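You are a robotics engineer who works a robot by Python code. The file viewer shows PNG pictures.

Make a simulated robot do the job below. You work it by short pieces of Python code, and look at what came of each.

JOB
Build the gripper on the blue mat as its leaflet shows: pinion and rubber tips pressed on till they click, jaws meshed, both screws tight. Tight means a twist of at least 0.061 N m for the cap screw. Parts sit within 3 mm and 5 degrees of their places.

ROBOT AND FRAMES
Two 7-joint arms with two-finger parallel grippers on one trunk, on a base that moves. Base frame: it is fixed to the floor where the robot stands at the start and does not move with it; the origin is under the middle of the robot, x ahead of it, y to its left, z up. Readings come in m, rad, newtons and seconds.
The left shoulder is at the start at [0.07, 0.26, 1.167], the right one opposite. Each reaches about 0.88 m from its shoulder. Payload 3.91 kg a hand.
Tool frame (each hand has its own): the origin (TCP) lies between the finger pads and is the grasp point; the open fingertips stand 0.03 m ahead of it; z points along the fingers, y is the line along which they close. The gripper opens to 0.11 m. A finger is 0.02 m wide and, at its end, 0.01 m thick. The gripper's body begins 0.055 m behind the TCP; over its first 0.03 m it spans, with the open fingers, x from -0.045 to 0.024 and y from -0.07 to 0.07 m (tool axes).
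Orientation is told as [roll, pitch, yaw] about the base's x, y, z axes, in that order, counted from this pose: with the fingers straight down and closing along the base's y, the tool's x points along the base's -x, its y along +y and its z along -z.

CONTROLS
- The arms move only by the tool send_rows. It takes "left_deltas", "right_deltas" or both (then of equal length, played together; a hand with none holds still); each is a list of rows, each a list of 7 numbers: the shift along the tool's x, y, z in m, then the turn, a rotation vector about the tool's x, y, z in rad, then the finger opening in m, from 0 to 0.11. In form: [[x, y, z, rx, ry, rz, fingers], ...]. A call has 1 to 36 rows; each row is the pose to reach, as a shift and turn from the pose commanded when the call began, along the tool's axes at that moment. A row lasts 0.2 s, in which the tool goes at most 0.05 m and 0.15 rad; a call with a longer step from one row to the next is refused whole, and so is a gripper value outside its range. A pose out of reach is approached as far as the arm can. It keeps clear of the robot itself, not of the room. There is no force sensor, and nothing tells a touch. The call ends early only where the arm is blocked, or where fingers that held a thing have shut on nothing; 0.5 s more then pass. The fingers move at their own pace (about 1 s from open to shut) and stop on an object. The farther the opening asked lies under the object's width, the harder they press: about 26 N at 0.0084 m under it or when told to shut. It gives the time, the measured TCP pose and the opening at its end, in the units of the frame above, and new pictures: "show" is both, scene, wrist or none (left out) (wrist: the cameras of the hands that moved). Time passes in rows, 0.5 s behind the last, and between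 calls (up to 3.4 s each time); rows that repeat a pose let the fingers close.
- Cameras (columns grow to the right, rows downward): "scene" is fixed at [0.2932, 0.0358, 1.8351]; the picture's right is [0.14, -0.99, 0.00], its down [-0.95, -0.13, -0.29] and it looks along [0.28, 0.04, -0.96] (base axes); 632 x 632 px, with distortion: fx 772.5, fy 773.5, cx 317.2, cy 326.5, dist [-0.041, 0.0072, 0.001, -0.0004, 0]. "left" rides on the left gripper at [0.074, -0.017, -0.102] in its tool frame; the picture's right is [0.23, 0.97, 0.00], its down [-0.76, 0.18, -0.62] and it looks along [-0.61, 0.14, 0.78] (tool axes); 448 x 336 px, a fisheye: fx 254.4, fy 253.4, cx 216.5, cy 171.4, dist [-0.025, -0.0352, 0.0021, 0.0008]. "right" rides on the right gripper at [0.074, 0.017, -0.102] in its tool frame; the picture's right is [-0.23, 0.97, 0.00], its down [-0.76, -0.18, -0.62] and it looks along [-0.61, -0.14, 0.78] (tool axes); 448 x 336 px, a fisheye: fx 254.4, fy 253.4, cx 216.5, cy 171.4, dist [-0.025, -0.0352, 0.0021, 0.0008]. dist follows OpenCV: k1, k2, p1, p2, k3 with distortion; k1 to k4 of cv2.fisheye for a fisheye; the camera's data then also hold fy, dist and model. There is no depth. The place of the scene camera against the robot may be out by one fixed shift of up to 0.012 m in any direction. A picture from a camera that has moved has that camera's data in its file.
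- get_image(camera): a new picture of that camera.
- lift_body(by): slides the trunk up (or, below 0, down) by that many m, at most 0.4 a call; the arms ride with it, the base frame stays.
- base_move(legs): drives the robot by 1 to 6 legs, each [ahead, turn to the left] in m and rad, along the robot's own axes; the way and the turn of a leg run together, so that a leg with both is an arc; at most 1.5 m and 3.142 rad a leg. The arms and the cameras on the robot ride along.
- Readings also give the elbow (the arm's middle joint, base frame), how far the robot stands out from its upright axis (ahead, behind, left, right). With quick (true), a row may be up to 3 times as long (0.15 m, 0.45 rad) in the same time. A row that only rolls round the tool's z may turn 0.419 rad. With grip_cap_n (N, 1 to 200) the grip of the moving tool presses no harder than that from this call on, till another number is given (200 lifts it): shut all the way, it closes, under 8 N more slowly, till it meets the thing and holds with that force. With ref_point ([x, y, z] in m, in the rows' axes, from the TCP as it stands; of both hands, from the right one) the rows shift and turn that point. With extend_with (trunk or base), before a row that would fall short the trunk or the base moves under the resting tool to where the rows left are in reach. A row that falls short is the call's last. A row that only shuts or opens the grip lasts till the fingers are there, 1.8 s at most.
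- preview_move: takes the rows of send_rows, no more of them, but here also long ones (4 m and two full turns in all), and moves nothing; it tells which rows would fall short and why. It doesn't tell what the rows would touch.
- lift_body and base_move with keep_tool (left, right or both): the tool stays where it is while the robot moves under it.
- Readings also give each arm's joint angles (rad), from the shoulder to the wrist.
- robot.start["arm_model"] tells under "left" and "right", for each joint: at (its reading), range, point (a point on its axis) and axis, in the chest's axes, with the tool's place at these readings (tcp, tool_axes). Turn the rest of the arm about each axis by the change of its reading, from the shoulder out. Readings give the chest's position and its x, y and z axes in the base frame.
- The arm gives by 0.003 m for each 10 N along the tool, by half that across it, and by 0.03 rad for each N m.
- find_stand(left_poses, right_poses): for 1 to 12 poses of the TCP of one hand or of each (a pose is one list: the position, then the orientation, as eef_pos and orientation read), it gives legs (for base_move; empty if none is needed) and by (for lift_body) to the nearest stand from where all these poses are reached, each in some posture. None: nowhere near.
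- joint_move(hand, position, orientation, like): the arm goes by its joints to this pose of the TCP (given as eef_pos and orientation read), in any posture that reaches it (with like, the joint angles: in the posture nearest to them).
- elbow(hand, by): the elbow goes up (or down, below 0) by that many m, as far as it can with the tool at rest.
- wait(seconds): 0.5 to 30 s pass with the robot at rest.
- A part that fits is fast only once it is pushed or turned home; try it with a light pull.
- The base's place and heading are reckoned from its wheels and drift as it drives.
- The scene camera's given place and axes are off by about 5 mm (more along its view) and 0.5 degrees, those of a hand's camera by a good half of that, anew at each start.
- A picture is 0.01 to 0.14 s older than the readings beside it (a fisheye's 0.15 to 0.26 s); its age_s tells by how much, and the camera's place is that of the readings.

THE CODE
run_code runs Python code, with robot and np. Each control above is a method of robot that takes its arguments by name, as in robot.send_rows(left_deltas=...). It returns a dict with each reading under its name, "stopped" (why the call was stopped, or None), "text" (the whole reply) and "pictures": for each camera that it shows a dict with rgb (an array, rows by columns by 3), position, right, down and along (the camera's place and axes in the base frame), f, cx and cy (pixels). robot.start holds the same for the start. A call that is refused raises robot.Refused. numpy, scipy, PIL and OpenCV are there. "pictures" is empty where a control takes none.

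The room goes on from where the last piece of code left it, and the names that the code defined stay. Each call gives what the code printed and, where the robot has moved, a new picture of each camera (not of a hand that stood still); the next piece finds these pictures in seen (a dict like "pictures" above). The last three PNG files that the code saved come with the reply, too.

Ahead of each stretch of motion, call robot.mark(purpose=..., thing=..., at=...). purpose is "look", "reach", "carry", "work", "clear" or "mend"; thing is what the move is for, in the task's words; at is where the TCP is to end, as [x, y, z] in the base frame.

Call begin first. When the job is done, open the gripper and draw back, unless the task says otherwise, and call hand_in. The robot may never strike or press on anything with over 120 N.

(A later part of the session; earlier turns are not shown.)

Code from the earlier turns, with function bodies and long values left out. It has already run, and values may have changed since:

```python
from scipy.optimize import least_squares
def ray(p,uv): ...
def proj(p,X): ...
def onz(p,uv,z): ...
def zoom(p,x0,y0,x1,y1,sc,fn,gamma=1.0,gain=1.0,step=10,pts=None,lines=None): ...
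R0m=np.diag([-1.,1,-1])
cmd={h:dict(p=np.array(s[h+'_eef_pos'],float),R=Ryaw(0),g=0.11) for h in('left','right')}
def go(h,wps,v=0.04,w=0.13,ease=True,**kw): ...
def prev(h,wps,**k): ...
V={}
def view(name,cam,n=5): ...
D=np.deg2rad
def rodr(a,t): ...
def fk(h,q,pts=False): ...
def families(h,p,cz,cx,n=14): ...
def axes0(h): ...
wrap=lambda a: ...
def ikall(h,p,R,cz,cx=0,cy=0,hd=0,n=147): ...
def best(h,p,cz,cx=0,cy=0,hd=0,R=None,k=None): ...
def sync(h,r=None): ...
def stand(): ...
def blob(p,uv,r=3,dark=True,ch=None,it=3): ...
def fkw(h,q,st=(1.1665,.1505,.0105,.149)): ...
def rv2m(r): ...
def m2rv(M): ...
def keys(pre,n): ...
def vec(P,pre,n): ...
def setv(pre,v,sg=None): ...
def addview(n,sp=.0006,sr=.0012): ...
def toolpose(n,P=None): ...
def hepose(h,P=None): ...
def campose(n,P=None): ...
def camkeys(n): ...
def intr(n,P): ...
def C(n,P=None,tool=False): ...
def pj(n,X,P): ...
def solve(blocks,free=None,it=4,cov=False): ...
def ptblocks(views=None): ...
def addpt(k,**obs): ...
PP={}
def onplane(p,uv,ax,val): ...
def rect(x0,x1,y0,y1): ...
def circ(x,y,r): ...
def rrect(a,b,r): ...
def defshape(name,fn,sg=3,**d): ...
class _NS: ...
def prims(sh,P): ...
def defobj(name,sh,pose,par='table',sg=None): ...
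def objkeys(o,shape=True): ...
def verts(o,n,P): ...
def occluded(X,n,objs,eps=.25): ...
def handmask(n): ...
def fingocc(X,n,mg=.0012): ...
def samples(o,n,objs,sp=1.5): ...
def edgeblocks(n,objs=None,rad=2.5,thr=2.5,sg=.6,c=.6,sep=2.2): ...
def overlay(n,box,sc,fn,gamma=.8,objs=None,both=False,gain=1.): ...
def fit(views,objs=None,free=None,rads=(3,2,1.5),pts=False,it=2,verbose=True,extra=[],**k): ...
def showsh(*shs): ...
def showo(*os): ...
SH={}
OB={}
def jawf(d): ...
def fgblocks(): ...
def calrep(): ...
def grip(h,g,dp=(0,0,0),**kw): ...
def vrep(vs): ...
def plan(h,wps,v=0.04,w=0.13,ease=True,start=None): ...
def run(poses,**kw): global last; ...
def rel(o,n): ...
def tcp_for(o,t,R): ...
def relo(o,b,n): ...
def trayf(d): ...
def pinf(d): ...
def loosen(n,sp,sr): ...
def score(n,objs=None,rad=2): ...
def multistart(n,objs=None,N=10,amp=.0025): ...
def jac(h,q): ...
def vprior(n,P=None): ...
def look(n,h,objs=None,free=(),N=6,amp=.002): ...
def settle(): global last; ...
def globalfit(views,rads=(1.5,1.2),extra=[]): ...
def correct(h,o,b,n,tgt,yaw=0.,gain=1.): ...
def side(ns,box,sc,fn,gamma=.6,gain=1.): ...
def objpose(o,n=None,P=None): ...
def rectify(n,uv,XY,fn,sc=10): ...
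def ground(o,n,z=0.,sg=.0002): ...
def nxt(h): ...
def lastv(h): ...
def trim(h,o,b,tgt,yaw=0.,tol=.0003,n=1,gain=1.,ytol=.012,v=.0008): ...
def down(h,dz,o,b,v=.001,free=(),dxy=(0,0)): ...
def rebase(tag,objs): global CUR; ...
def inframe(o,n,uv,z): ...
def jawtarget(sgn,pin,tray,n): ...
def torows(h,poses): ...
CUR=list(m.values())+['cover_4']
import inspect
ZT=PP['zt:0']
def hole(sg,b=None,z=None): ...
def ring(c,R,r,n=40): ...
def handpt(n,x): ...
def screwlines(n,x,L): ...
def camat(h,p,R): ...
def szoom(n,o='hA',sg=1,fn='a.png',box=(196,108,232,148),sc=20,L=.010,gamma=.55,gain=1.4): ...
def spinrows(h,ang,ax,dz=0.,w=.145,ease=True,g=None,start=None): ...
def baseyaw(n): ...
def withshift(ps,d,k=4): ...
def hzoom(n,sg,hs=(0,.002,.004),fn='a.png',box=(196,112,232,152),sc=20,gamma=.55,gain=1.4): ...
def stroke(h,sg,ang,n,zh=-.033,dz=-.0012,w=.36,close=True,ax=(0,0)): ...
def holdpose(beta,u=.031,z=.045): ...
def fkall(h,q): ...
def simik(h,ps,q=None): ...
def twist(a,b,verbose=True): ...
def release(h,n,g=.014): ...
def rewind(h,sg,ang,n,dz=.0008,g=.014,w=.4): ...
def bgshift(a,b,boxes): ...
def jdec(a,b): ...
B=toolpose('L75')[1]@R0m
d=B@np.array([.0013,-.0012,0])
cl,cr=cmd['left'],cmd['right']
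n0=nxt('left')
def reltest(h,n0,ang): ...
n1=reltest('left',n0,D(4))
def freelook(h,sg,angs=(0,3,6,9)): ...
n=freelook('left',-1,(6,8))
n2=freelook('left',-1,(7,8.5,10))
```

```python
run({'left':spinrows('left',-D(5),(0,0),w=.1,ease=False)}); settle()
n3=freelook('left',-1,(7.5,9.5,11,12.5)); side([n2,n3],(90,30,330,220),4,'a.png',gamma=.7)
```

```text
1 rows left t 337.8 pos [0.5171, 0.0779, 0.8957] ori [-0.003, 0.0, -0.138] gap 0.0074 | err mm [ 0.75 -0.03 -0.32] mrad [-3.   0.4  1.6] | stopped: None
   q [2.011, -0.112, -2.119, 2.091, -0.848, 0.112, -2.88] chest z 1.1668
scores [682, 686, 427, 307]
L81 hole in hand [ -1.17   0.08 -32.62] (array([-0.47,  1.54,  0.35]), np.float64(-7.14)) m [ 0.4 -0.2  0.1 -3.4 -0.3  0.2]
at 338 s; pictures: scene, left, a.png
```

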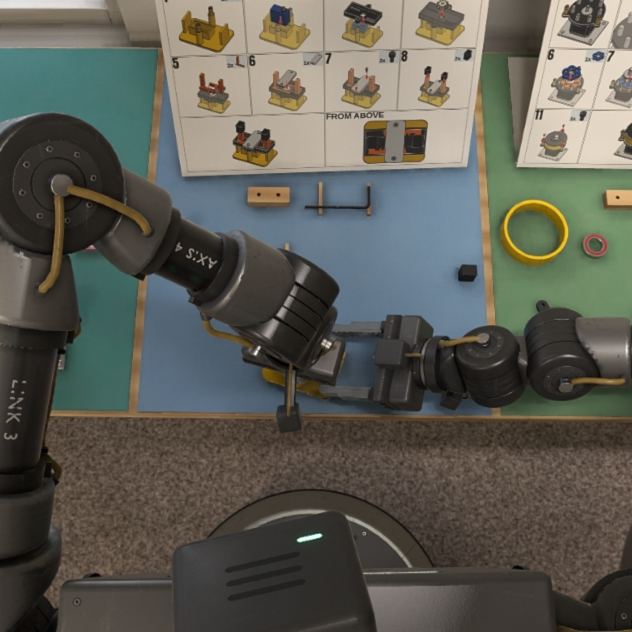

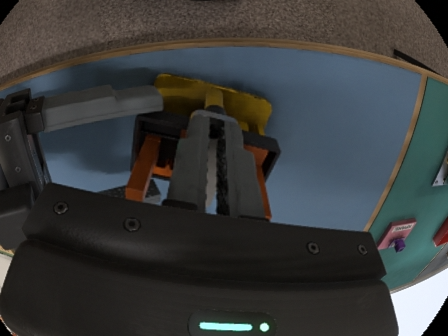

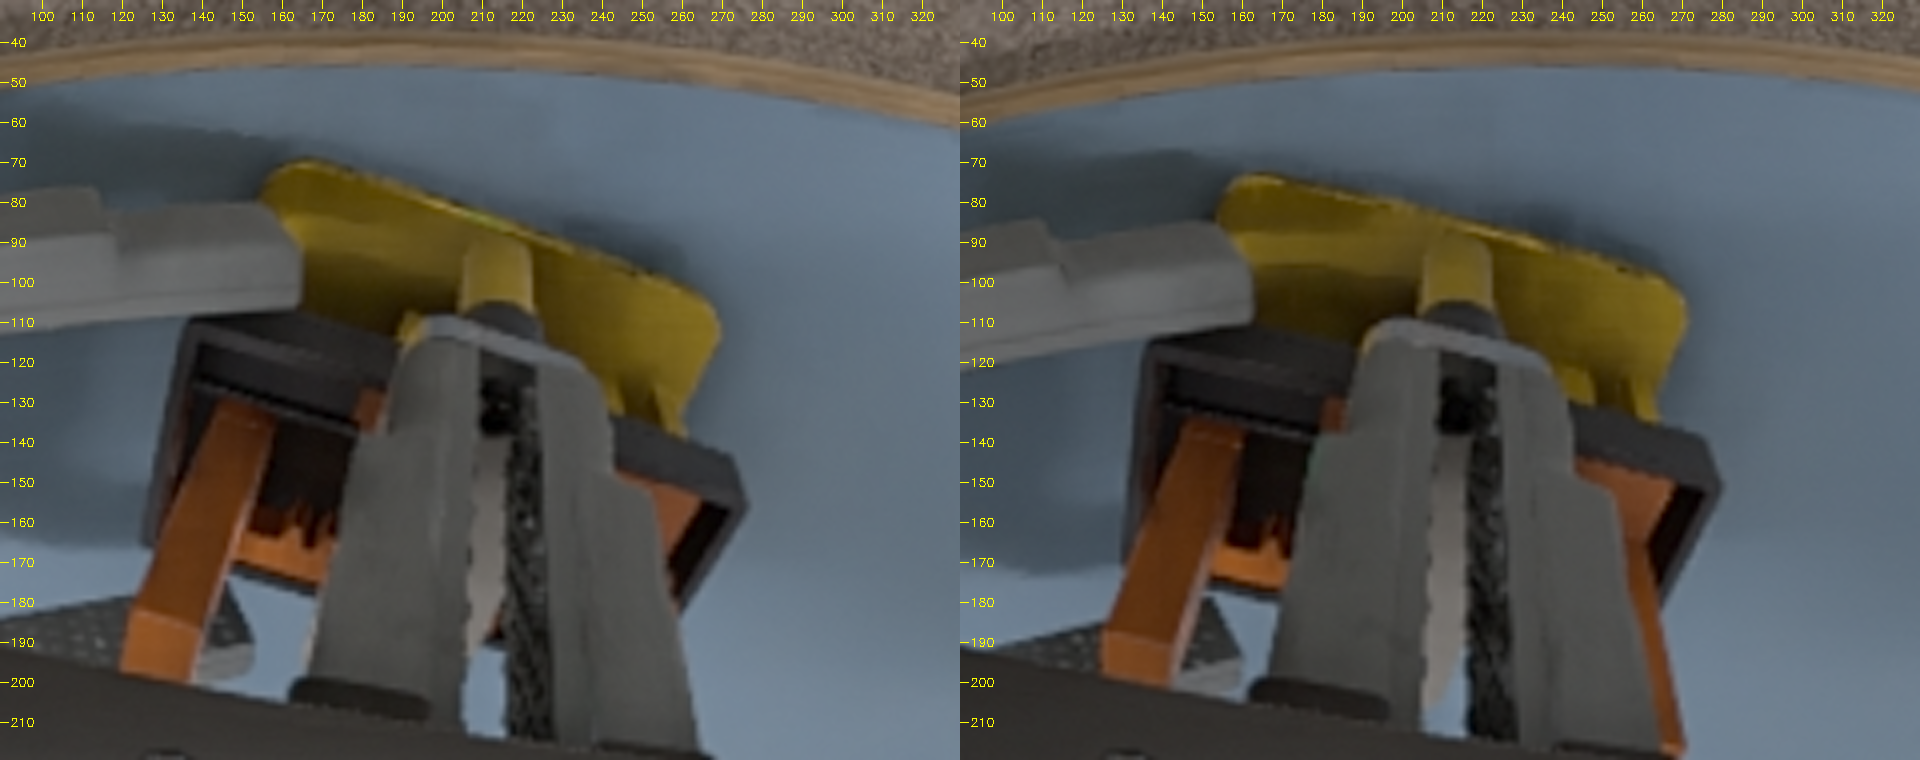

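```python
grip('left',.012); settle(); k=freelook('left',-1,(7,7.5)); twist(n3,k); jdec(n3,k)
d=hole(-1)-toolpose(k)[0]; d[2]+=.0340; d[:2]*=.5
grip('left',0.,dp=d); settle(); k0=freelook('left',-1,(7,7.5)); m0=nxt('right'); view(m0,'right'); ms=[m0]; ks=[k0]
for i in range(4):
    go('left',[(cmd['left']['p']+[0,0,-.002],None,None)],v=.001,ease=False); settle()
    k=freelook('left',-1,(7,7.5)); x=twist(k0,k); ks.append(k); m=nxt('right'); view(m,'right'); ms.append(m)
    if x[2]<-.0014: break
side(ms,(245,125,285,170),9,'a.png',gamma=.7)
side(ks,(198,112,230,148),11,'b.png',gamma=.55,gain=1.4)
```

```text
1 rows left t 338.8 pos [0.5165, 0.078, 0.8958] ori [-0.002, -0.001, -0.139] gap 0.0121 | err mm [ 0.15  0.07 -0.22] mrad [-2.1 -0.7  0.6] | stopped: None
   q [2.011, -0.112, -2.119, 2.089, -0.848, 0.113, -2.882] chest z 1.1668
scores [594, 594]
L82 hole in hand [ -1.33   0.3  -32.38] (array([-0.54,  1.72,  0.6 ]), np.float64(-7.32)) m [ 0.4 -0.3  0.1 -3.4 -0.3  0.7]
L81 L82 187 move mm/mrad [ 0.13 -0.05 -0.11  0.02  0.18 -0.25] sd [0.19 0.3  0.09 0.32 0.21 0.23]
L81 L82 dq [-0.3 -0.2 -0.2 -0.9  0.1  0.5 -0.8] enc [ 0.  0.  0. -2.  0.  1.  0.] sd7 0.58  meas [ 0.  -0.1  0.  -0.   0.   0.5]
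2 rows left t 340.4 pos [0.515, 0.0782, 0.8987] ori [-0.002, -0.001, -0.139] gap 0.0066 | err mm [-0.73  0.16  1.06] mrad [-2.1 -0.7  0.6] | stopped: None
   q [2.018, -0.108, -2.114, 2.096, -0.85, 0.117, -2.876] chest z 1.1668
scores [664, 664]
L83 hole in hand [ -0.45   0.08 -35.41] (array([-0.77,  2.47,  0.4 ]), np.float64(-7.12)) m [-0.   0.6  1.3 -2.7 -0.2  3.7]
2 rows left t 341.6 pos [0.5149, 0.0781, 0.897] ori [-0.004, -0.003, -0.136] gap 0.0067 | err mm [-0.83  0.06  1.36] mrad [-4.4 -2.4  3.6] | stopped: None
   q [2.016, -0.108, -2.115, 2.1, -0.852, 0.11, -2.873] chest z 1.1669
scores [682, 675]
L84 hole in hand [  0.04   0.18 -34.54] (array([-1.03,  2.73,  0.48]), np.float64(-7.39)) m [-0.8  0.8  2.5 -4.  -2.1  3.3]
L83 L84 186 move mm/mrad [-0.6   0.56 -1.04 -1.23 -2.46 -0.08] sd [0.13 0.23 0.13 0.23 0.15 0.21]
2 rows left t 342.6 pos [0.5151, 0.078, 0.8967] ori [-0.004, -0.001, -0.136] gap 0.0067 | err mm [-0.63 -0.04  3.06] mrad [-4.1 -0.4  3.6] | stopped: None
   q [2.014, -0.11, -2.115, 2.096, -0.852, 0.112, -2.875] chest z 1.167
scores [661, 664]
L85 hole in hand [  0.09  -0.03 -34.01] (array([-0.35,  1.98,  0.47]), np.float64(-7.21)) m [-0.3  0.1  4.  -1.9 -1.2  2.9]
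L83 L85 186 move mm/mrad [-0.48  0.29 -1.28  0.9  -1.55  0.24] sd [0.12 0.19 0.11 0.2  0.14 0.21]
2 rows left t 343.6 pos [0.515, 0.078, 0.8965] ori [-0.004, -0.003, -0.136] gap 0.0067 | err mm [-0.73 -0.04  4.86] mrad [-4.4 -2.4  3.6] | stopped: None
   q [2.014, -0.11, -2.115, 2.096, -0.852, 0.112, -2.875] chest z 1.1674
scores [666, 663]
L86 hole in hand [  0.04   0.08 -33.92] (array([-0.48,  2.25,  0.41]), np.float64(-7.35)) m [-0.2  0.4  5.8 -2.1 -1.1  3. ]
L83 L86 186 move mm/mrad [-0.52  0.25 -1.62  0.51 -2.01  0.43] sd [0.13 0.2  0.11 0.2  0.15 0.2 ]
at 344 s; pictures: scene, a.png, b.png
```

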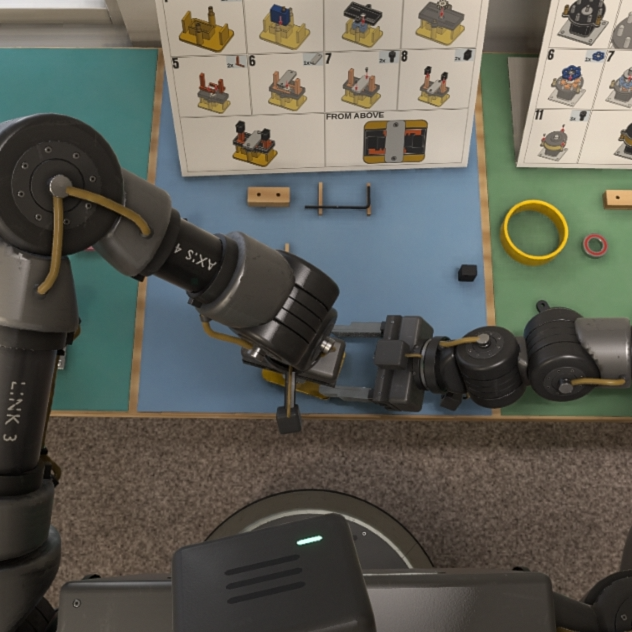

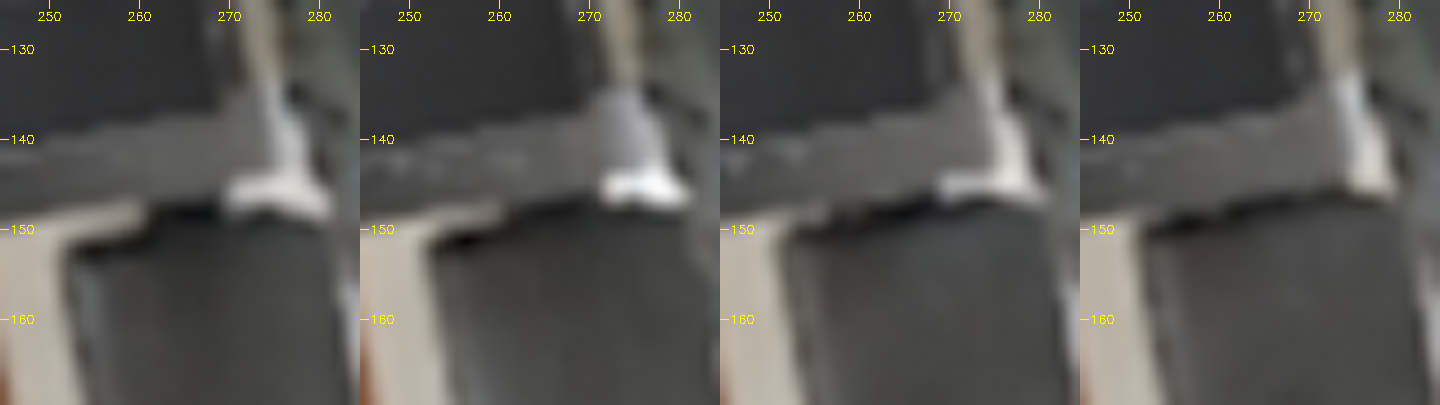

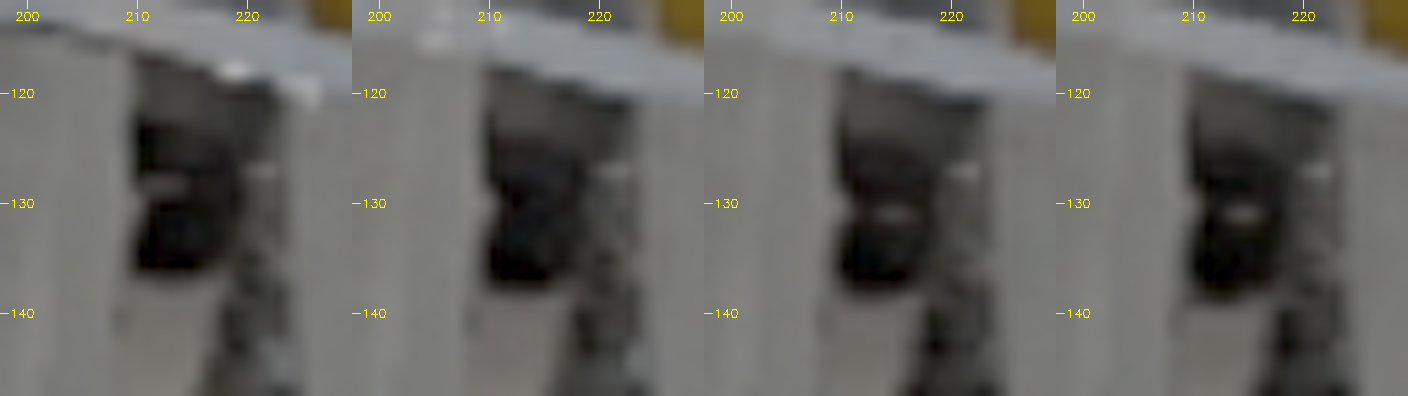

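```python
robot.mark(purpose='clear',thing='second cap screw',at=[float(x) for x in cmd['left']['p']+[0,0,.006]])
grip('left',.014,dp=(0,0,.0055))
kc=np.array([.781,.06,.809]); L_=[]
for n in V:
    try:
        c=C(n); uv=proj(c,np.array([[.775,.105,.809],[.787,.015,.809],[.812,.018,.809]])); dd=np.linalg.norm(c['position']-kc)
        if n[0]!='S' and dd<.33 and (kc-c['position'])@c['along']>0: L_.append((round(dd,3),n,np.round(uv).astype(int).tolist()))
    except Exception as e: pass
for l in sorted(L_)[:26]: print(l)
view('S11','scene',15); addview('S11')
zoom(V['S11'],295,170,385,225,16,'a.png',gamma=.7)
zoom(V['L58'],180,0,320,85,10,'b.png',gamma=.7)
```

```text
2 rows left t 344.8 pos [0.5156, 0.0789, 0.8973] ori [-0.002, -0.001, -0.136] gap 0.0136 | err mm [-0.13  0.86  0.16] mrad [-2.1 -0.7  3.6] | stopped: None
   q [2.014, -0.11, -2.114, 2.098, -0.853, 0.112, -2.873] chest z 1.1659
(np.float64(0.144), 'L58', [[252, 76], [291, -58], [246, -72]])
(np.float64(0.144), 'L59', [[252, 76], [291, -58], [246, -72]])
(np.float64(0.151), 'L57', [[249, 73], [287, -56], [243, -68]])
(np.float64(0.16), 'R50', [[-2, 44], [107, 38], [115, -7]])
(np.float64(0.161), 'R9', [[42, 65], [132, -44], [107, -61]])
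(np.float64(0.162), 'R8', [[41, 64], [131, -45], [107, -62]])
(np.float64(0.169), 'L60', [[247, 65], [281, -52], [242, -63]])
(np.float64(0.171), 'R49', [[10, 37], [116, 34], [125, -7]])
(np.float64(0.173), 'R10', [[50, 60], [137, -42], [113, -59]])
(np.float64(0.187), 'R34', [[191, 152], [80, 111], [76, 137]])
(np.float64(0.187), 'R35', [[191, 151], [80, 109], [76, 136]])
(np.float64(0.198), 'R36', [[167, 18], [277, -26], [263, -51]])
(np.float64(0.21), 'R5', [[175, 227], [120, 151], [96, 161]])
(np.float64(0.231), 'L13', [[222, -129], [335, -105], [330, -114]])
(np.float64(0.232), 'L32', [[172, 193], [160, 253], [184, 258]])
(np.float64(0.232), 'L33', [[172, 193], [160, 253], [184, 258]])
(np.float64(0.232), 'L34', [[173, 195], [160, 254], [184, 259]])
(np.float64(0.238), 'L23', [[304, -113], [398, -58], [398, -68]])
(np.float64(0.238), 'L24', [[305, -113], [398, -58], [398, -68]])
(np.float64(0.239), 'L22', [[302, -114], [395, -60], [395, -69]])
(np.float64(0.239), 'L25', [[304, -113], [397, -58], [397, -68]])
(np.float64(0.24), 'L31', [[175, 181], [162, 243], [185, 247]])
(np.float64(0.241), 'L21', [[301, -113], [394, -60], [394, -69]])
(np.float64(0.241), 'L26', [[301, -113], [394, -59], [394, -69]])
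(np.float64(0.241), 'R6', [[87, 6], [163, -59], [147, -72]])
(np.float64(0.242), 'L12', [[221, -125], [329, -104], [324, -113]])
at 345 s; pictures: scene, left, a.png, b.png
```

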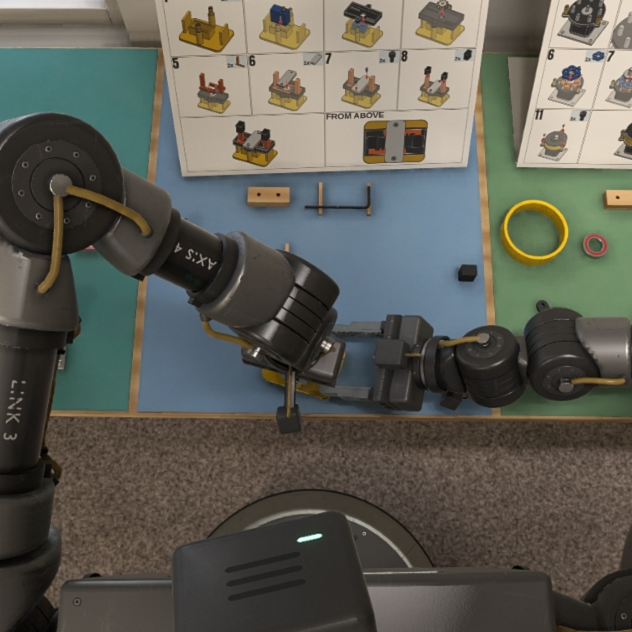

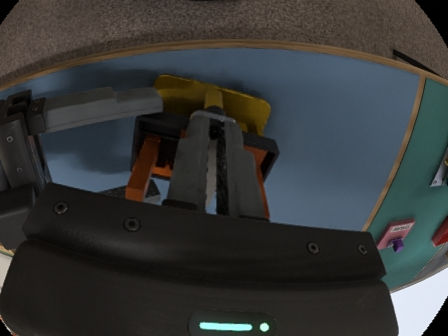

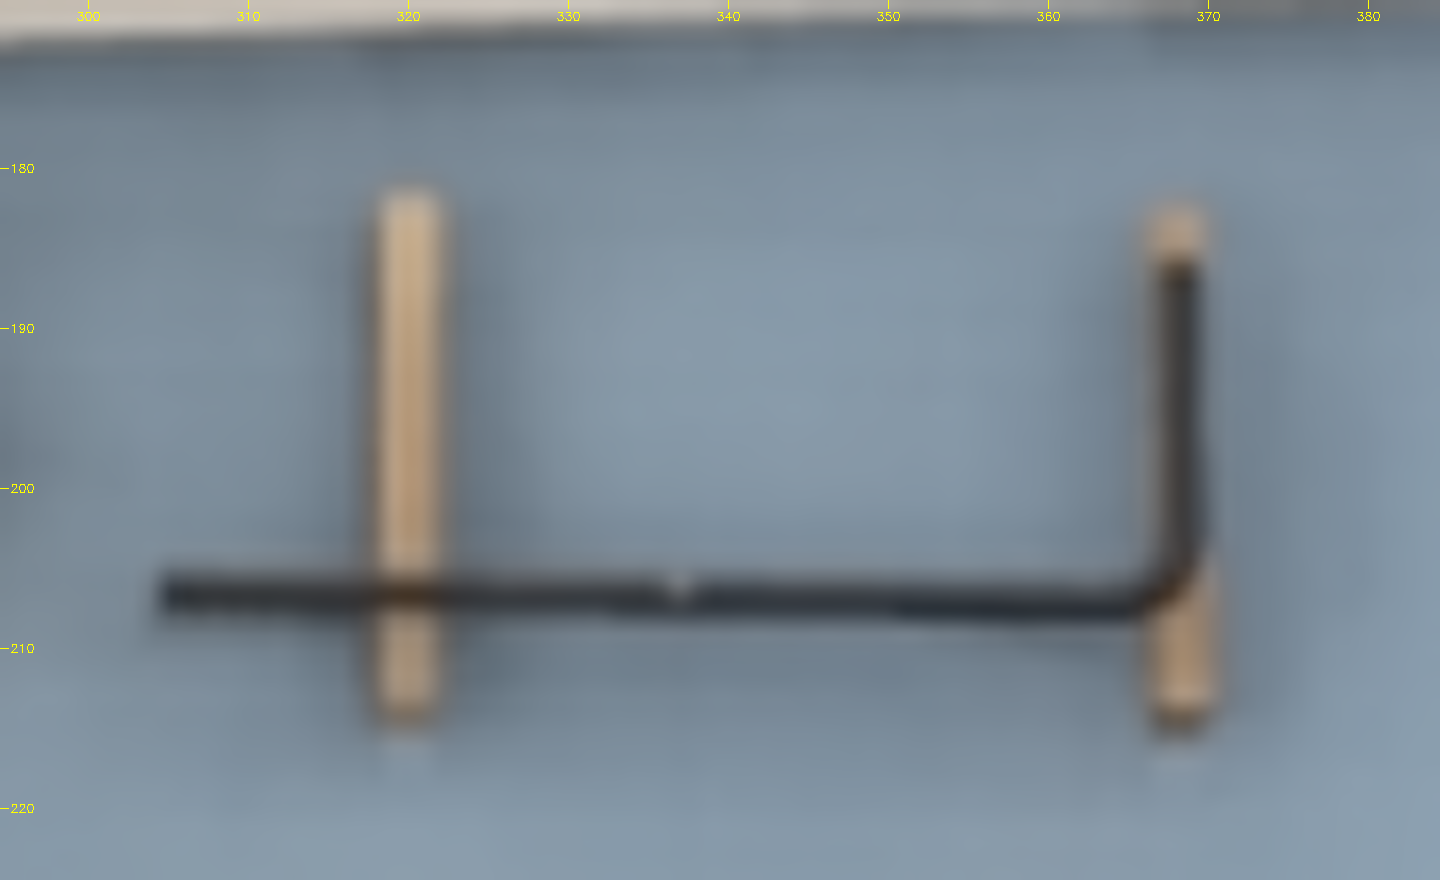

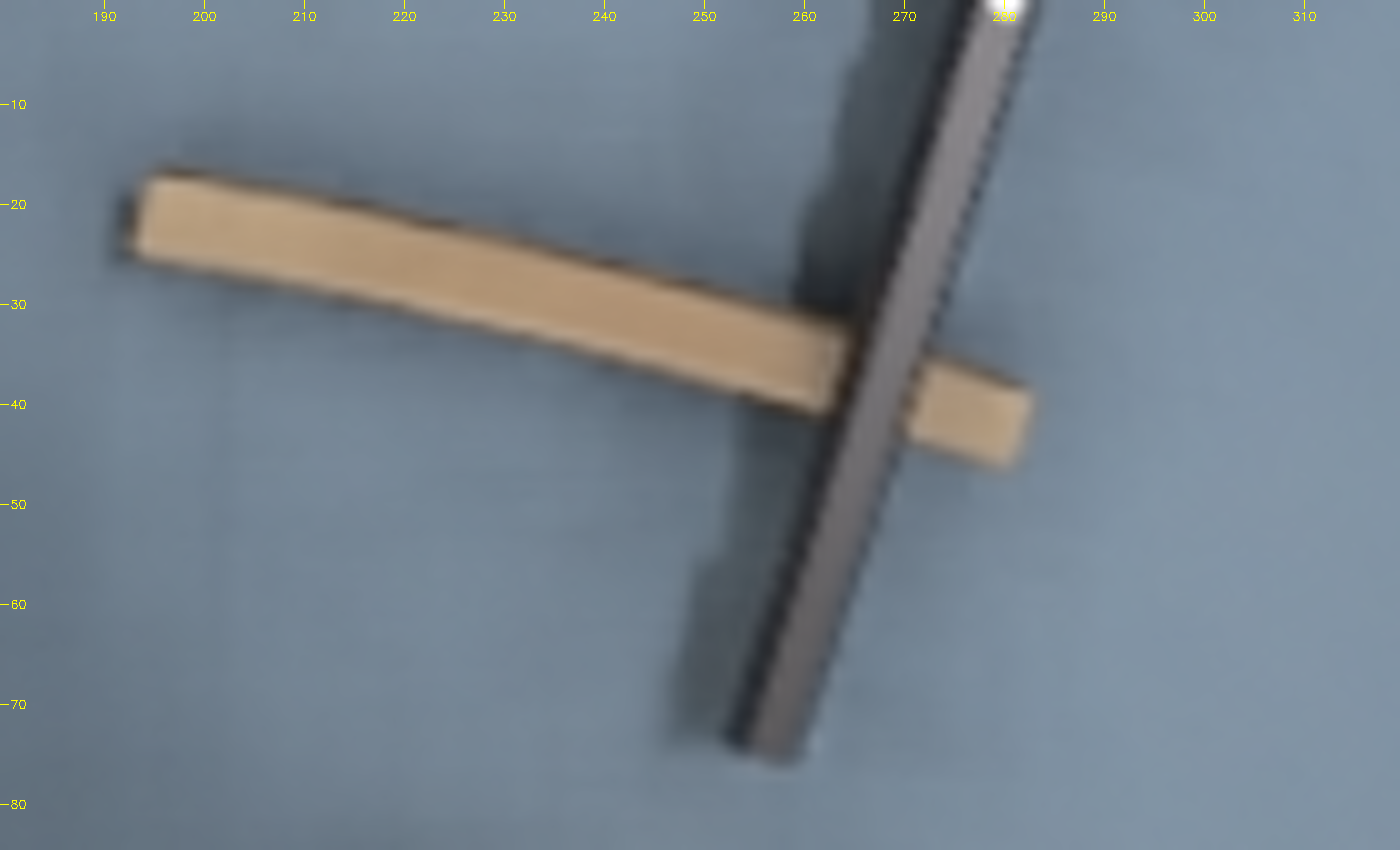

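```python
zoom(V['R34'],55,85,215,195,9,'a.png',gamma=.7)
zoom(V['R50'],0,0,140,75,10,'b.png',gamma=.7)
zoom(V['L41'],385,0,448,110,9,'c.png',gamma=.7)
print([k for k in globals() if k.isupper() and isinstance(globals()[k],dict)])
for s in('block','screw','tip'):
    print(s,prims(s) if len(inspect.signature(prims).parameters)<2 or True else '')
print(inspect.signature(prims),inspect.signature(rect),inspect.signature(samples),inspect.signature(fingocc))
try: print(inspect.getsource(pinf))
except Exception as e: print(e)
```

```text
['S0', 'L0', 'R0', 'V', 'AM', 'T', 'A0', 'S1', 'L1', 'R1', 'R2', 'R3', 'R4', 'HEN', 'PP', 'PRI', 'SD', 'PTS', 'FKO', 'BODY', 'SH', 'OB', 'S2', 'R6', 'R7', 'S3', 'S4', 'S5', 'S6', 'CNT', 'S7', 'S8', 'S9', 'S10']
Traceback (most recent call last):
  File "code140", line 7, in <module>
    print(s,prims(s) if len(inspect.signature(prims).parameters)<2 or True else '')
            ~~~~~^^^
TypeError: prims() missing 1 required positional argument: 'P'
at 345 s; pictures: a.png, b.png, c.png
```

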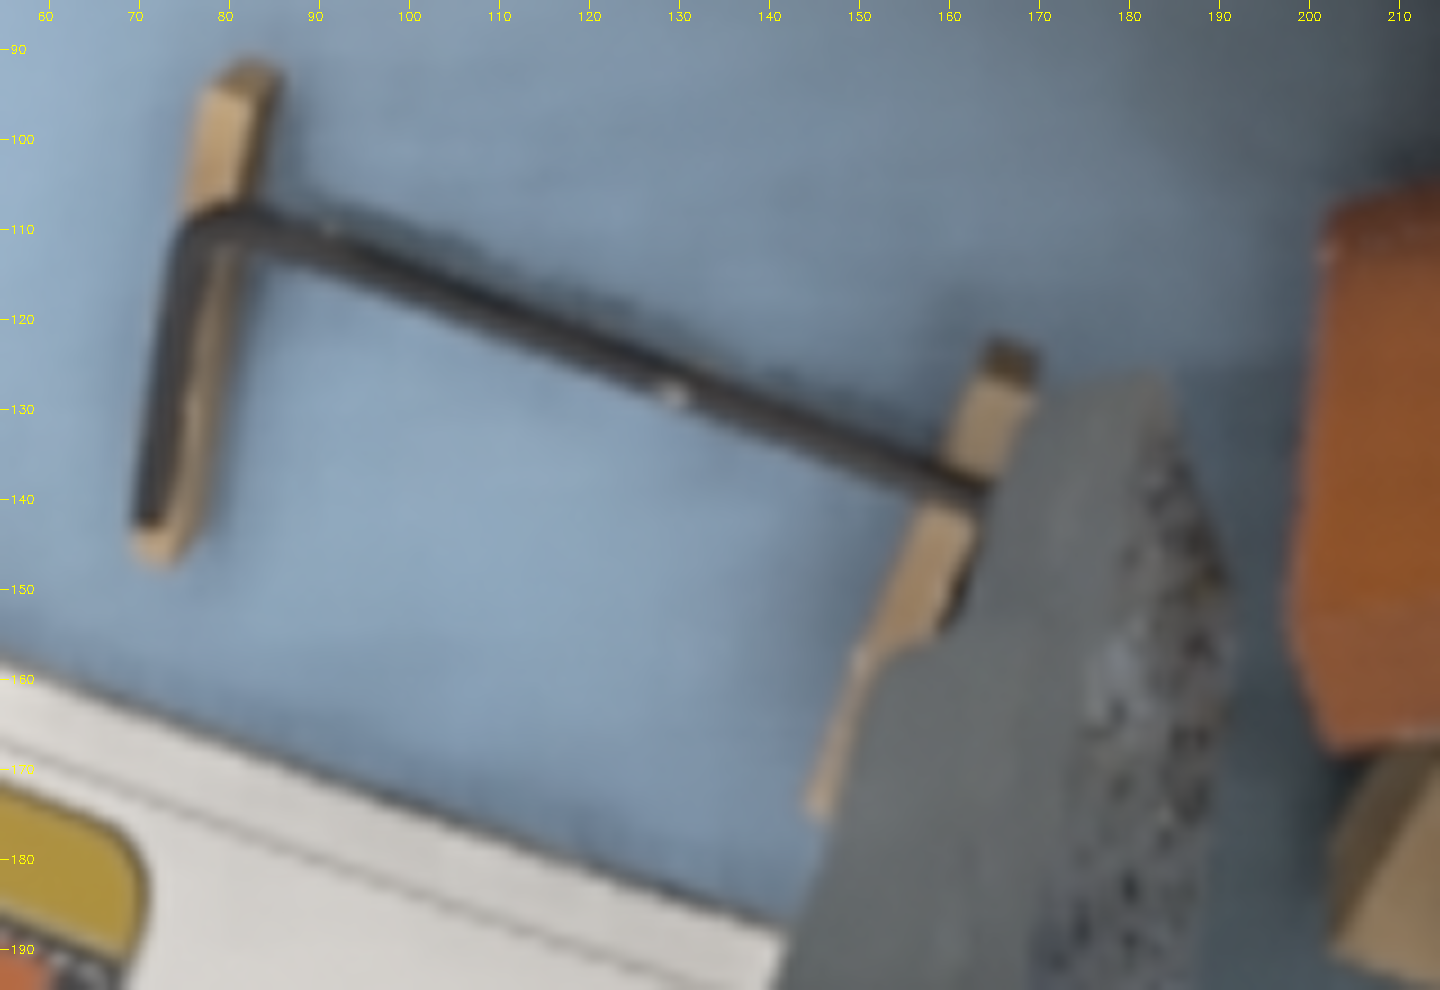

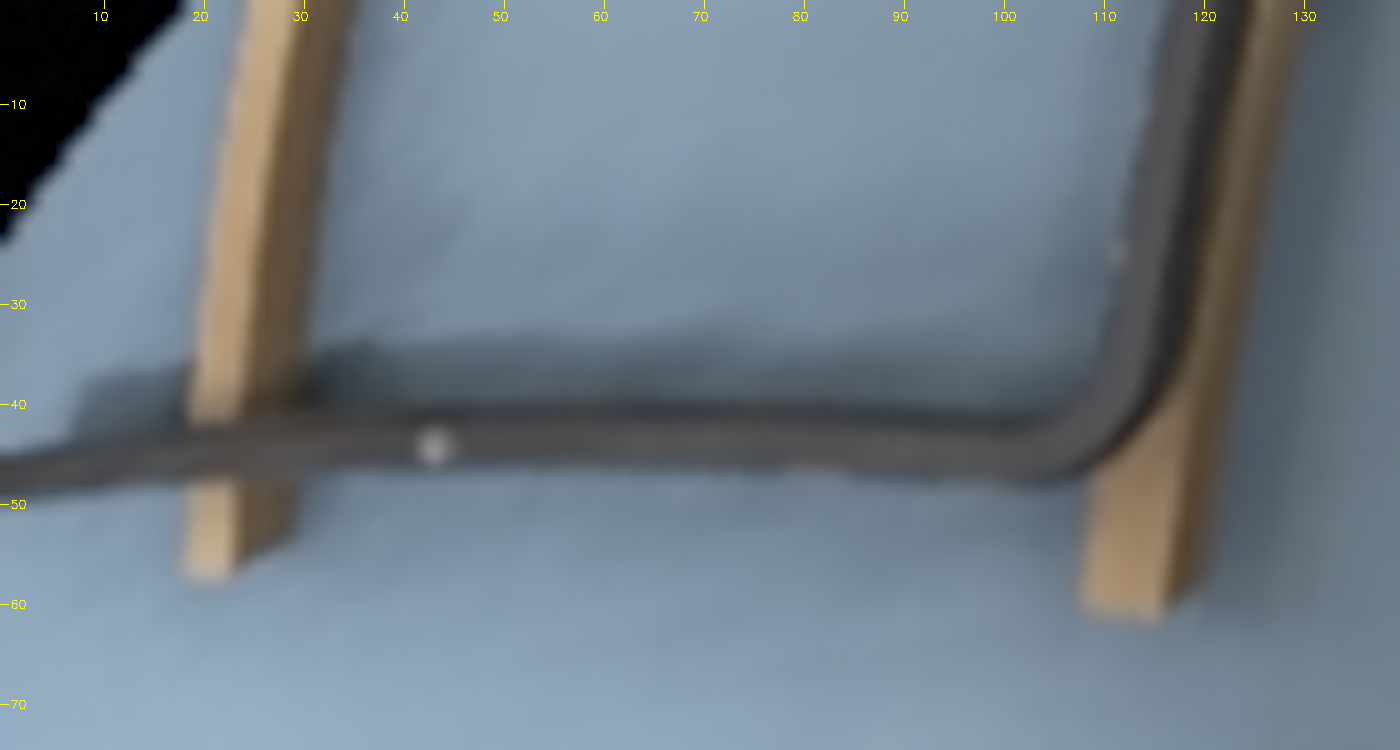

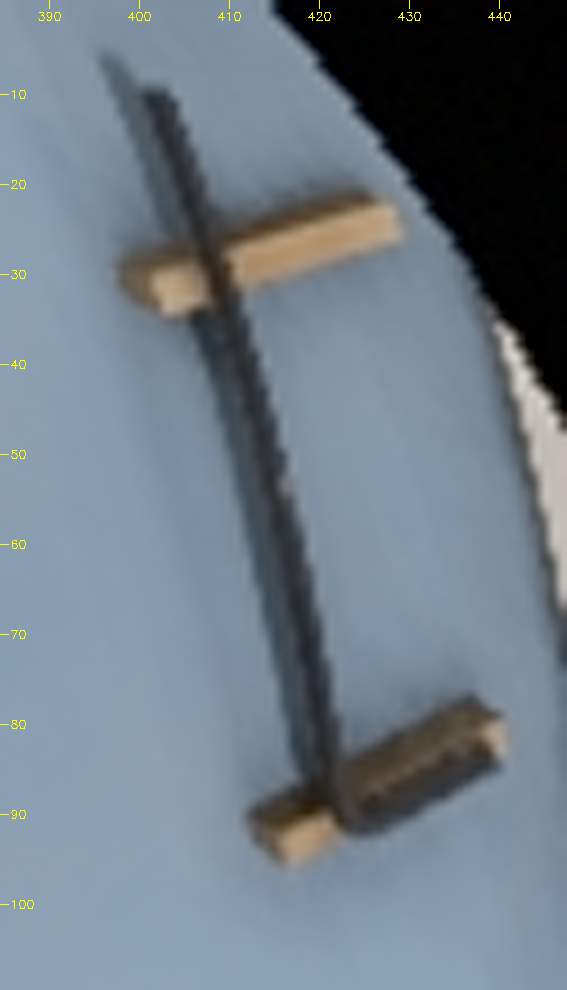

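```python
for s in('block','screw'):
    print(s,SH[s]); 
    for p_ in prims(s,PP): print([ (np.shape(x) if hasattr(x,'shape') else x) for x in (p_.values() if isinstance(p_,dict) else p_)])
print(prims('block',PP))
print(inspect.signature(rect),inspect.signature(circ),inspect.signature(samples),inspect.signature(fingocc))
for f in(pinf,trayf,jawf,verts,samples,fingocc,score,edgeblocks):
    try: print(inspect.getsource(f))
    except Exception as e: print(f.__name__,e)
print({o:OB[o].get('pre') for o in OB if 'pre' in OB[o]})
```

```text
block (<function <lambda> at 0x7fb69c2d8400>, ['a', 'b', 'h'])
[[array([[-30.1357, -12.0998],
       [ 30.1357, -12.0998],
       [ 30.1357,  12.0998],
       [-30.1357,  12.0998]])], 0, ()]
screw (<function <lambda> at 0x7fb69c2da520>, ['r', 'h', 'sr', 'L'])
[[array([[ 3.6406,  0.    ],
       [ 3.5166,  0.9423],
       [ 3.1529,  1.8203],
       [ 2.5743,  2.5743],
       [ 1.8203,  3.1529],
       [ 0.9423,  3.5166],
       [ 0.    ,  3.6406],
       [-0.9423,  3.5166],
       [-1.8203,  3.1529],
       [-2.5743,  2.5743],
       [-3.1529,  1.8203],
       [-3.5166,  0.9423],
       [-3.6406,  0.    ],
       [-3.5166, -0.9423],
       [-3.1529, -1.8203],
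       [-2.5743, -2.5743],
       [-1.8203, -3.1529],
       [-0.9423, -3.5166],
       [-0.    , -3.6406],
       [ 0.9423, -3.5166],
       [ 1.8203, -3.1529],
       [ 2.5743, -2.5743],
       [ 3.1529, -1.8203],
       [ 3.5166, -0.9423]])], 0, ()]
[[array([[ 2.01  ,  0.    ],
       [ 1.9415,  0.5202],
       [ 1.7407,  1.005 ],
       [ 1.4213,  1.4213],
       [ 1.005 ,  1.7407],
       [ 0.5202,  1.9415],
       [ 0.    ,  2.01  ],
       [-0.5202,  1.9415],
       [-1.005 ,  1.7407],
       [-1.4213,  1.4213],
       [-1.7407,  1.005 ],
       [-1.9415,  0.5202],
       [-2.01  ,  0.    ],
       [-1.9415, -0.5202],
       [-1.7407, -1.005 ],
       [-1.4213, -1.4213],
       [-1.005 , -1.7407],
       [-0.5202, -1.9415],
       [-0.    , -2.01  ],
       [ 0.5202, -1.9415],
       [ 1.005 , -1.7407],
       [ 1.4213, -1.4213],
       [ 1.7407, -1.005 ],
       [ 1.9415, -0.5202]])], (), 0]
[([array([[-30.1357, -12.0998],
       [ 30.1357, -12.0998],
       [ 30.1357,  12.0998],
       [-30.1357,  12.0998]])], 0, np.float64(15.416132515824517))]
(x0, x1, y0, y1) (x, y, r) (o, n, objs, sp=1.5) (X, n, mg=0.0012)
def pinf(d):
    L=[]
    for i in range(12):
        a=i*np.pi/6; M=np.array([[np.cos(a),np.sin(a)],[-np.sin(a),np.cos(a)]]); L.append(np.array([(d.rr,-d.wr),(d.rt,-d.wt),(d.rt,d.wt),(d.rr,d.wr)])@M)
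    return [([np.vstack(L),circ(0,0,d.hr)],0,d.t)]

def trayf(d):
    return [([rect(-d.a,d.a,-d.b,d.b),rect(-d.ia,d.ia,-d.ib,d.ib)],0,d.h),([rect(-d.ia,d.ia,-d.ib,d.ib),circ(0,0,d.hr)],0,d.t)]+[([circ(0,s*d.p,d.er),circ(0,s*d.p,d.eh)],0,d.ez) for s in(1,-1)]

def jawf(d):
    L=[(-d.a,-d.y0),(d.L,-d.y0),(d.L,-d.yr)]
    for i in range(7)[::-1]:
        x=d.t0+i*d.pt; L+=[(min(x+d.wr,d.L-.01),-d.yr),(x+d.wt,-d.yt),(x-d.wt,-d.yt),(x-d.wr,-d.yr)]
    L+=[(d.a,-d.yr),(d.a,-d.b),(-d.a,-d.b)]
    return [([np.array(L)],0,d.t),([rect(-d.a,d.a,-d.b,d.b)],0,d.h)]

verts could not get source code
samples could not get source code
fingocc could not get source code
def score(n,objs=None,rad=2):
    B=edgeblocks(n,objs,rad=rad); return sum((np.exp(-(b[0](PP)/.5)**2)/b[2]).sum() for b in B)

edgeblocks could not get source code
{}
at 345 s; pictures: none, as the robot has not moved
```

```python
PP['v:S11:0'] if 'v:S11:0' in PP else None
r1=onz(C('S11'),[(320.1,181.5),(320.1,213.8)],ZT+.005); r2=onz(C('S11'),[(368,182.2),(368.3,214)],ZT+.005); print(r1,r2)
defshape('rest',lambda d:[([rect(-d.a,d.a,-d.b,d.b)],0,d.h)],a=25,b=2.6,h=5)
for nm,r in(('rest1',r1),('rest2',r2)):
    defobj(nm,'rest',[*r.mean(0)[:2],0,0,0,np.arctan2(*(r[0]-r[1])[1::-1])],'table',[.003,.003,1e-6,1e-6,1e-6,.05])
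KV=['S11','R34','R35','R49','R50','L57','L58','L60','R8','R10','R36','R57']
fit(KV,objs=['rest1','rest2'],free=lambda k:k.startswith(('o:rest','s:rest')) or ':rest:' in k,rads=(4,3,2,1.5,1.2)); showo('rest1','rest2'); showsh('rest')
from scipy.ndimage import map_coordinates as mc, gaussian_filter1d as gf1
def barpts(n,A,B,r=.0019,s=(.08,.95),N=24,rad=3.,cam=None):
    """centre points and widths of a dark bar in view n"""
    c=cam or C(n); im=np.log(V[n]['f32'].mean(2)+8); out=[]; mk=handmask(n) if V[n]['cam']!='scene' else None
    for t in np.linspace(*s,N):
        X=A+t*(B-A); uv,uv2=proj(c,[X,X+(B-A)*.01]); d=(uv2-uv)/np.linalg.norm(uv2-uv); nr=np.array([-d[1],d[0]])
        if not(6<uv[0]<im.shape[1]-7 and 6<uv[1]<im.shape[0]-7): continue
        if V[n]['cam']!='scene' and (np.hypot(uv[0]-217,uv[1]-171)>240 or fingocc(X[None],n,.003)[0]): continue
        w=np.cross(B-A,X-c['position']); w*=r/np.linalg.norm(w); hw=abs((proj(c,X+w)[0]-uv)@nr)
        k=np.arange(-hw-rad-2,hw+rad+2,.1); g=gf1(mc(im,(uv+k[:,None]*nr).T[::-1],order=3,mode='nearest'),4,order=1)
        S=-g[:,None]+g[None,:]; W=k[None,:]-k[:,None]; S[(np.abs(W-2*hw)>1.3)|(np.abs((k[None,:]+k[:,None])/2)>rad)]=-9
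        i,j=np.unravel_index(S.argmax(),S.shape)
        if min(-g[i],g[j])>.006: out.append((uv+nr*(k[i]+k[j])/2,(k[j]-k[i])/hw*r,t))
    return out
def linres(c,uvs,A,B):
    nn=np.cross(A-c['position'],B-c['position']); nn/=np.linalg.norm(nn); return ray(c,uvs)@nn*c['f']
kA=onz(C('S11'),(368.4,207.3),ZT+.007); kT=onz(C('S11'),(304.4,206.5),ZT+.007); kS=onz(C('S11'),(368.2,185.7),ZT+.007)
def kpts(x): e=np.array([np.cos(x[3]),np.sin(x[3]),0]); return x[:3],x[:3]+e*x[4],x[:3]+np.array([e[1],-e[0],0])*.033
x=np.r_[kA,np.arctan2(*(kT-kA)[1::-1]),np.linalg.norm(kT-kA)]; print(x,np.linalg.norm(kS-kA))
ends=[('S11',(304.4,206.5)),('L58',(256.0,75.2)),('L41',(402,9.6))]
for it in range(3):
    A,T_,S_=kpts(x); ob=[(C(n),k,barpts(n,A,E,s=ss,N=N_,rad=4-it)) for n in KV for k,E,ss,N_ in((1,T_,(.1,.95),24),(2,S_,(.25,.9),8))]; ob=[o for o in ob if o[2]]
    def res(x):
        K=kpts(x); return np.concatenate([linres(c,np.array([p[0] for p in P_]),K[0],K[k])/.3 for c,k,P_ in ob]+[(proj(C(n),K[1])[0]-uv)/.4 for n,uv in ends[:2]])
    s=least_squares(res,x,loss='soft_l1',x_scale=1e-3); x=s.x
print(np.round(x*1e3,2),np.rad2deg(x[3]),'rms',np.sqrt(np.mean(s.fun**2))); KX=x.copy()
for c,k,P_ in ob: K=kpts(x); print(c.get('name'),k,len(P_),'w',round(np.median([p[1] for p in P_])*1e3,2),'res',np.round(np.median(linres(c,np.array([p[0] for p in P_]),K[0],K[k])),2))
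```

```text
[[0.8188 0.0862 0.8053]
 [0.7674 0.0794 0.8053]] [[0.8272 0.0164 0.8053]
 [0.7766 0.0103 0.8053]]
Traceback (most recent call last):
  File "code142", line 8, in <module>
    fit(KV,objs=['rest1','rest2'],free=lambda k:k.startswith(('o:rest','s:rest')) or ':rest:' in k,rads=(4,3,2,1.5,1.2)); showo('rest1','rest2'); showsh('rest')
    ~~~^^^^^^^^^^^^^^^^^^^^^^^^^^^^^^^^^^^^^^^^^^^^^^^^^^^^^^^^^^^^^^^^^^^^^^^^^^^^^^^^^^^^^^^^^^^^^^^^^^^^^^^^^^^^^^^^^
KeyError: 'objs'
at 345 s; pictures: none, as the robot has not moved
```

```python
for n in KV: V[n]['objs']=list(dict.fromkeys(V[n].get('objs',[])+['rest1','rest2']))
print([k for k in PP if 'rest' in k][:4])
fit(KV,objs=['rest1','rest2'],free=lambda k:'rest' in k,rads=(4,3,2,1.5,1.2)); showo('rest1','rest2'); showsh('rest')
from scipy.ndimage import map_coordinates as mc, gaussian_filter1d as gf1
def barpts(n,A,B,r=.0019,s=(.08,.95),N=24,rad=3.,cam=None,occ=True):
    """centre points and widths of a dark bar in view n"""
    c=cam or C(n); im=np.log(V[n]['f32'].mean(2)+8); out=[]
    for t in np.linspace(*s,N):
        X=A+t*(B-A); uv,uv2=proj(c,np.array([X,X+(B-A)*.01])); d=(uv2-uv)/np.linalg.norm(uv2-uv); nr=np.array([-d[1],d[0]])
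        if not(6<uv[0]<im.shape[1]-7 and 6<uv[1]<im.shape[0]-7): continue
        if V[n]['cam']!='scene' and (np.hypot(uv[0]-217,uv[1]-171)>240 or (occ and fingocc(X[None],n,.003)[0])): continue
        w=np.cross(B-A,X-c['position']); w*=r/np.linalg.norm(w); hw=abs((proj(c,X+w)[0]-uv)@nr)
        k=np.arange(-hw-rad-2,hw+rad+2,.1); g=gf1(mc(im,(uv+k[:,None]*nr).T[::-1],order=1,mode='nearest'),5,order=1)
        S=-g[:,None]+g[None,:]; W=k[None,:]-k[:,None]; S[(np.abs(W-2*hw)>1.3)|(np.abs((k[None,:]+k[:,None])/2)>rad)]=-9
        i,j=np.unravel_index(S.argmax(),S.shape)
        if min(-g[i],g[j])>.006: out.append((uv+nr*(k[i]+k[j])/2,(k[j]-k[i])/hw*r,t))
    return out
def linres(c,uvs,A,B):
    nn=np.cross(A-c['position'],B-c['position']); nn/=np.linalg.norm(nn); return ray(c,uvs)@nn*c['f']
kA=onz(C('S11'),(368.4,207.3),ZT+.007); kT=onz(C('S11'),(304.4,206.5),ZT+.007); kS=onz(C('S11'),(368.2,185.7),ZT+.007)
def kpts(x): e=np.array([np.cos(x[3]),np.sin(x[3]),0]); return x[:3],x[:3]+e*x[4],x[:3]+np.array([e[1],-e[0],0])*.033
x=np.r_[kA,np.arctan2(*(kT-kA)[1::-1]),np.linalg.norm(kT-kA)]; print(x,np.linalg.norm(kS-kA))
ends=[('S11',(304.4,206.5)),('L58',(256.0,75.2)),('L41',(402,9.6))]
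for it in range(3):
    A,T_,S_=kpts(x); ob=[(C(n),k,barpts(n,A,E,s=ss,N=N_,rad=4-it),n) for n in KV for k,E,ss,N_ in((1,T_,(.1,.95),24),(2,S_,(.25,.9),8))]; ob=[o for o in ob if o[2]]
    def res(x):
        K=kpts(x); return np.concatenate([linres(c,np.array([p[0] for p in P_]),K[0],K[k])/.3 for c,k,P_,n in ob]+[(proj(C(n),K[1])[0]-uv)/.4 for n,uv in ends[:2]])
    s=least_squares(res,x,loss='soft_l1',x_scale=1e-3); x=s.x
print(np.round(x*1e3,2),np.rad2deg(x[3]),'rms',np.sqrt(np.mean(s.fun**2))); KX=x.copy()
for c,k,P_,n in ob: K=kpts(x); print(n,k,len(P_),'w',round(np.median([p[1] for p in P_])*1e3,2),'res',np.round(np.median(linres(c,np.array([p[0] for p in P_]),K[0],K[k])),2))
```

```text
['s:rest:a', 's:rest:b', 's:rest:h', 'o:rest1:0']
S11/rest1 69 0.18; S11/rest2 66 0.45; R34/rest1 52 0.23; R34/rest2 91 0.32; R35/rest1 118 0.55; R35/rest2 106 0.33; R49/rest1 94 0.20; R49/rest2 82 0.50; R50/rest1 61 0.73; R50/rest2 104 0.55; L57/rest1 71 0.15; L58/rest1 70 0.14; L60/rest1 159 0.16; R8/rest1 118 0.25; R10/rest1 110 0.23; R36/rest1 28 0.38; R57/rest1 13 0.33; R57/rest2 53 0.71
rest1 [791.9   82.42  -0.  ] deg [ 0.   -0.    6.95] sd [0.06 0.02 0.   0.   0.   1.35]
rest2 [800.86  12.96   0.  ] deg [ 0.   -0.    6.69] sd [0.12 0.04 0.   0.   0.   2.7 ]
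rest {'a': 24.96, 'b': 2.41, 'h': 7.02}
[0.7862 0.0113 0.8073 1.6932 0.0927] 0.03466427730158122
[ 784.7    11.16  809.82 1692.69   92.71] 96.98383256218438 rms 1.9954781695437096
S11 1 24 w 3.29 res -0.05
S11 2 8 w 3.48 res -0.01
R34 1 17 w 3.32 res 0.16
R34 2 8 w 3.57 res -0.28
R35 1 20 w 3.28 res 0.32
R35 2 8 w 3.63 res -0.44
R49 1 18 w 4.41 res 0.28
R49 2 4 w 4.51 res -0.02
R50 1 17 w 4.16 res -1.09
R50 2 5 w 4.45 res 1.46
L57 1 10 w 4.49 res -0.08
L58 1 11 w 4.48 res 0.02
L60 1 10 w 4.57 res -0.02
R8 1 13 w 3.85 res -0.05
R10 1 12 w 3.76 res 0.01
R36 1 6 w 4.8 res 0.13
R57 1 24 w 5.58 res -1.05
R57 2 8 w 2.89 res 0.83
at 345 s; pictures: none, as the robot has not moved
```

```python
e1=np.array([np.cos(KX[3]),np.sin(KX[3]),0]); UP=np.array([0,0,1.]); e2=np.cross(e1,UP); KB=np.r_[KX[:2],ZT+.0092]; KL=.0927
def keygrasp(al,gap=.003,cl=.0015,ft=.0322):
    z=e1*np.cos(al)-UP*np.sin(al); x=UP*np.cos(al)+e1*np.sin(al); R=np.c_[x,np.cross(z,x),z]
    s=(.0092*np.cos(al)+gap-cl*np.cos(al))/np.sin(al); tip=np.r_[KX[:2],ZT]+e1*s+UP*cl+x*.01
    return tip-z*ft,R
RK0=np.c_[e2,np.cross(e1,e2),e1]   # key frame: z along the long arm, x along the short arm
def usepose(tipw,az,kin):
    """az: azimuth toward which the hand leans"""
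    kb,kR=kin; yk=-np.array([np.cos(az),np.sin(az),0]); zk=-UP; Rk=np.c_[np.cross(yk,zk),yk,zk]
    R=Rk@kR.T; return tipw-R@(kb+kR[:,2]*KL),R
for al in(30,35,40,45):
    p,R=keygrasp(D(al)); o=ikall('right',p,R,*stand()); o=o[o[:,7]>0] if len(o) else o
    print(al,p,len(o),np.round(o[o[:,7].argmax()],2) if len(o) else '')
    kin=(R.T@(KB-p),R.T@RK0)
    for sg in(1,-1):
        out=[]
        for az in range(-270,91,30):
            pu,Ru=usepose(hole(sg)+[0,0,.002],D(az),kin); b=best('right',pu,*stand(),R=Ru,k=0); out.append((az,float(round(b[7],2)),float(round(b[6],1))))
        print('  ',sg,out)
print(np.round(Ru,2))
```

```text
30 [0.7851 0.0076 0.8266] 101 [ 1.26  0.5  -1.65  1.15 -0.52  0.64 -2.28  0.9   0.  ]
   1 [(-270, -0.08, -1.4), (-240, -0.04, -1.6), (-210, 0.03, -1.9), (-180, 0.13, -2.2), (-150, 0.2, -2.7), (-120, 0.2, 2.7), (-90, 0.35, 1.9), (-60, 0.56, 1.3), (-30, 0.61, 0.8), (0, 0.38, 0.1), (30, 0.12, -0.6), (60, -0.05, -1.1), (90, -0.08, -1.4)]
   -1 [(-270, -0.08, -1.2), (-240, -0.09, -1.4), (-210, -0.06, -1.7), (-180, 0.02, -1.9), (-150, 0.08, -2.4), (-120, 0.06, 2.9), (-90, 0.17, 2.1), (-60, 0.37, 1.5), (-30, 0.59, 0.9), (0, 0.43, 0.3), (30, 0.2, -0.3), (60, 0.01, -0.9), (90, -0.08, -1.2)]
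35 [0.7852 0.0068 0.8285] 95 [ 1.3   0.49 -1.68  1.18 -0.58  0.57 -2.27  0.89  0.  ]
   1 [(-270, -0.19, -1.5), (-240, -0.13, -1.6), (-210, -0.04, -1.8), (-180, 0.07, -2.1), (-150, 0.15, -2.6), (-120, 0.16, 2.7), (-90, 0.32, 1.8), (-60, 0.57, 1.2), (-30, 0.63, 0.7), (0, 0.36, 0.0), (30, 0.03, -0.4), (60, -0.19, -1.1), (90, -0.19, -1.5)]
   -1 [(-270, -0.17, -1.3), (-240, -0.17, -1.5), (-210, -0.14, -1.6), (-180, -0.06, -1.8), (-150, 0.02, -2.3), (-120, 0.02, 2.8), (-90, 0.14, 2.0), (-60, 0.37, 1.4), (-30, 0.62, 0.9), (0, 0.42, 0.3), (30, 0.14, -0.4), (60, -0.08, -1.0), (90, -0.17, -1.3)]
40 [0.7852 0.0068 0.8302] 92 [ 1.35  0.48 -1.72  1.2  -0.62  0.52 -2.24  0.85  0.  ]
   1 [(-270, -0.32, -1.6), (-240, -0.22, -1.7), (-210, -0.12, -1.8), (-180, 0.0, -2.0), (-150, 0.1, -2.5), (-120, 0.12, 2.6), (-90, 0.3, 1.8), (-60, 0.57, 1.2), (-30, 0.64, 0.7), (0, 0.32, -0.0), (30, -0.02, -0.3), (60, -0.27, -0.5), (90, -0.32, -1.6)]
   -1 [(-270, -0.28, -1.4), (-240, -0.26, -1.5), (-210, -0.21, -1.6), (-180, -0.15, -1.7), (-150, -0.04, -2.0), (-120, -0.02, 2.7), (-90, 0.12, 1.9), (-60, 0.38, 1.3), (-30, 0.65, 0.9), (0, 0.41, 0.2), (30, 0.07, -0.6), (60, -0.21, -1.1), (90, -0.28, -1.4)]
45 [0.7852 0.0074 0.8317] 99 [ 1.4   0.45 -1.77  1.22 -0.66  0.47 -2.21  0.8   0.  ]
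   1 [(-270, -0.46, -1.7), (-240, -0.31, -1.7), (-210, -0.2, -1.7), (-180, -0.09, -1.8), (-150, 0.06, -2.3), (-120, 0.08, 2.5), (-90, 0.28, 1.7), (-60, 0.59, 1.2), (-30, 0.65, 0.7), (0, 0.29, 0.1), (30, -0.04, 1.6), (60, -0.27, 1.2), (90, -0.46, -1.7)]
   -1 [(-270, -0.4, -1.5), (-240, -0.35, -1.5), (-210, -0.29, -1.6), (-180, -0.25, -1.6), (-150, -0.05, 1.3), (-120, -0.05, 2.6), (-90, 0.1, 1.8), (-60, 0.39, 1.3), (-30, 0.68, 0.8), (0, 0.4, 0.2), (30, 0.0, -0.1), (60, -0.31, -0.5), (90, -0.4, -1.5)]
[[ 0.    1.   -0.  ]
 [ 0.71 -0.   -0.71]
 [-0.71  0.   -0.71]]
at 345 s; pictures: none, as the robot has not moved
```

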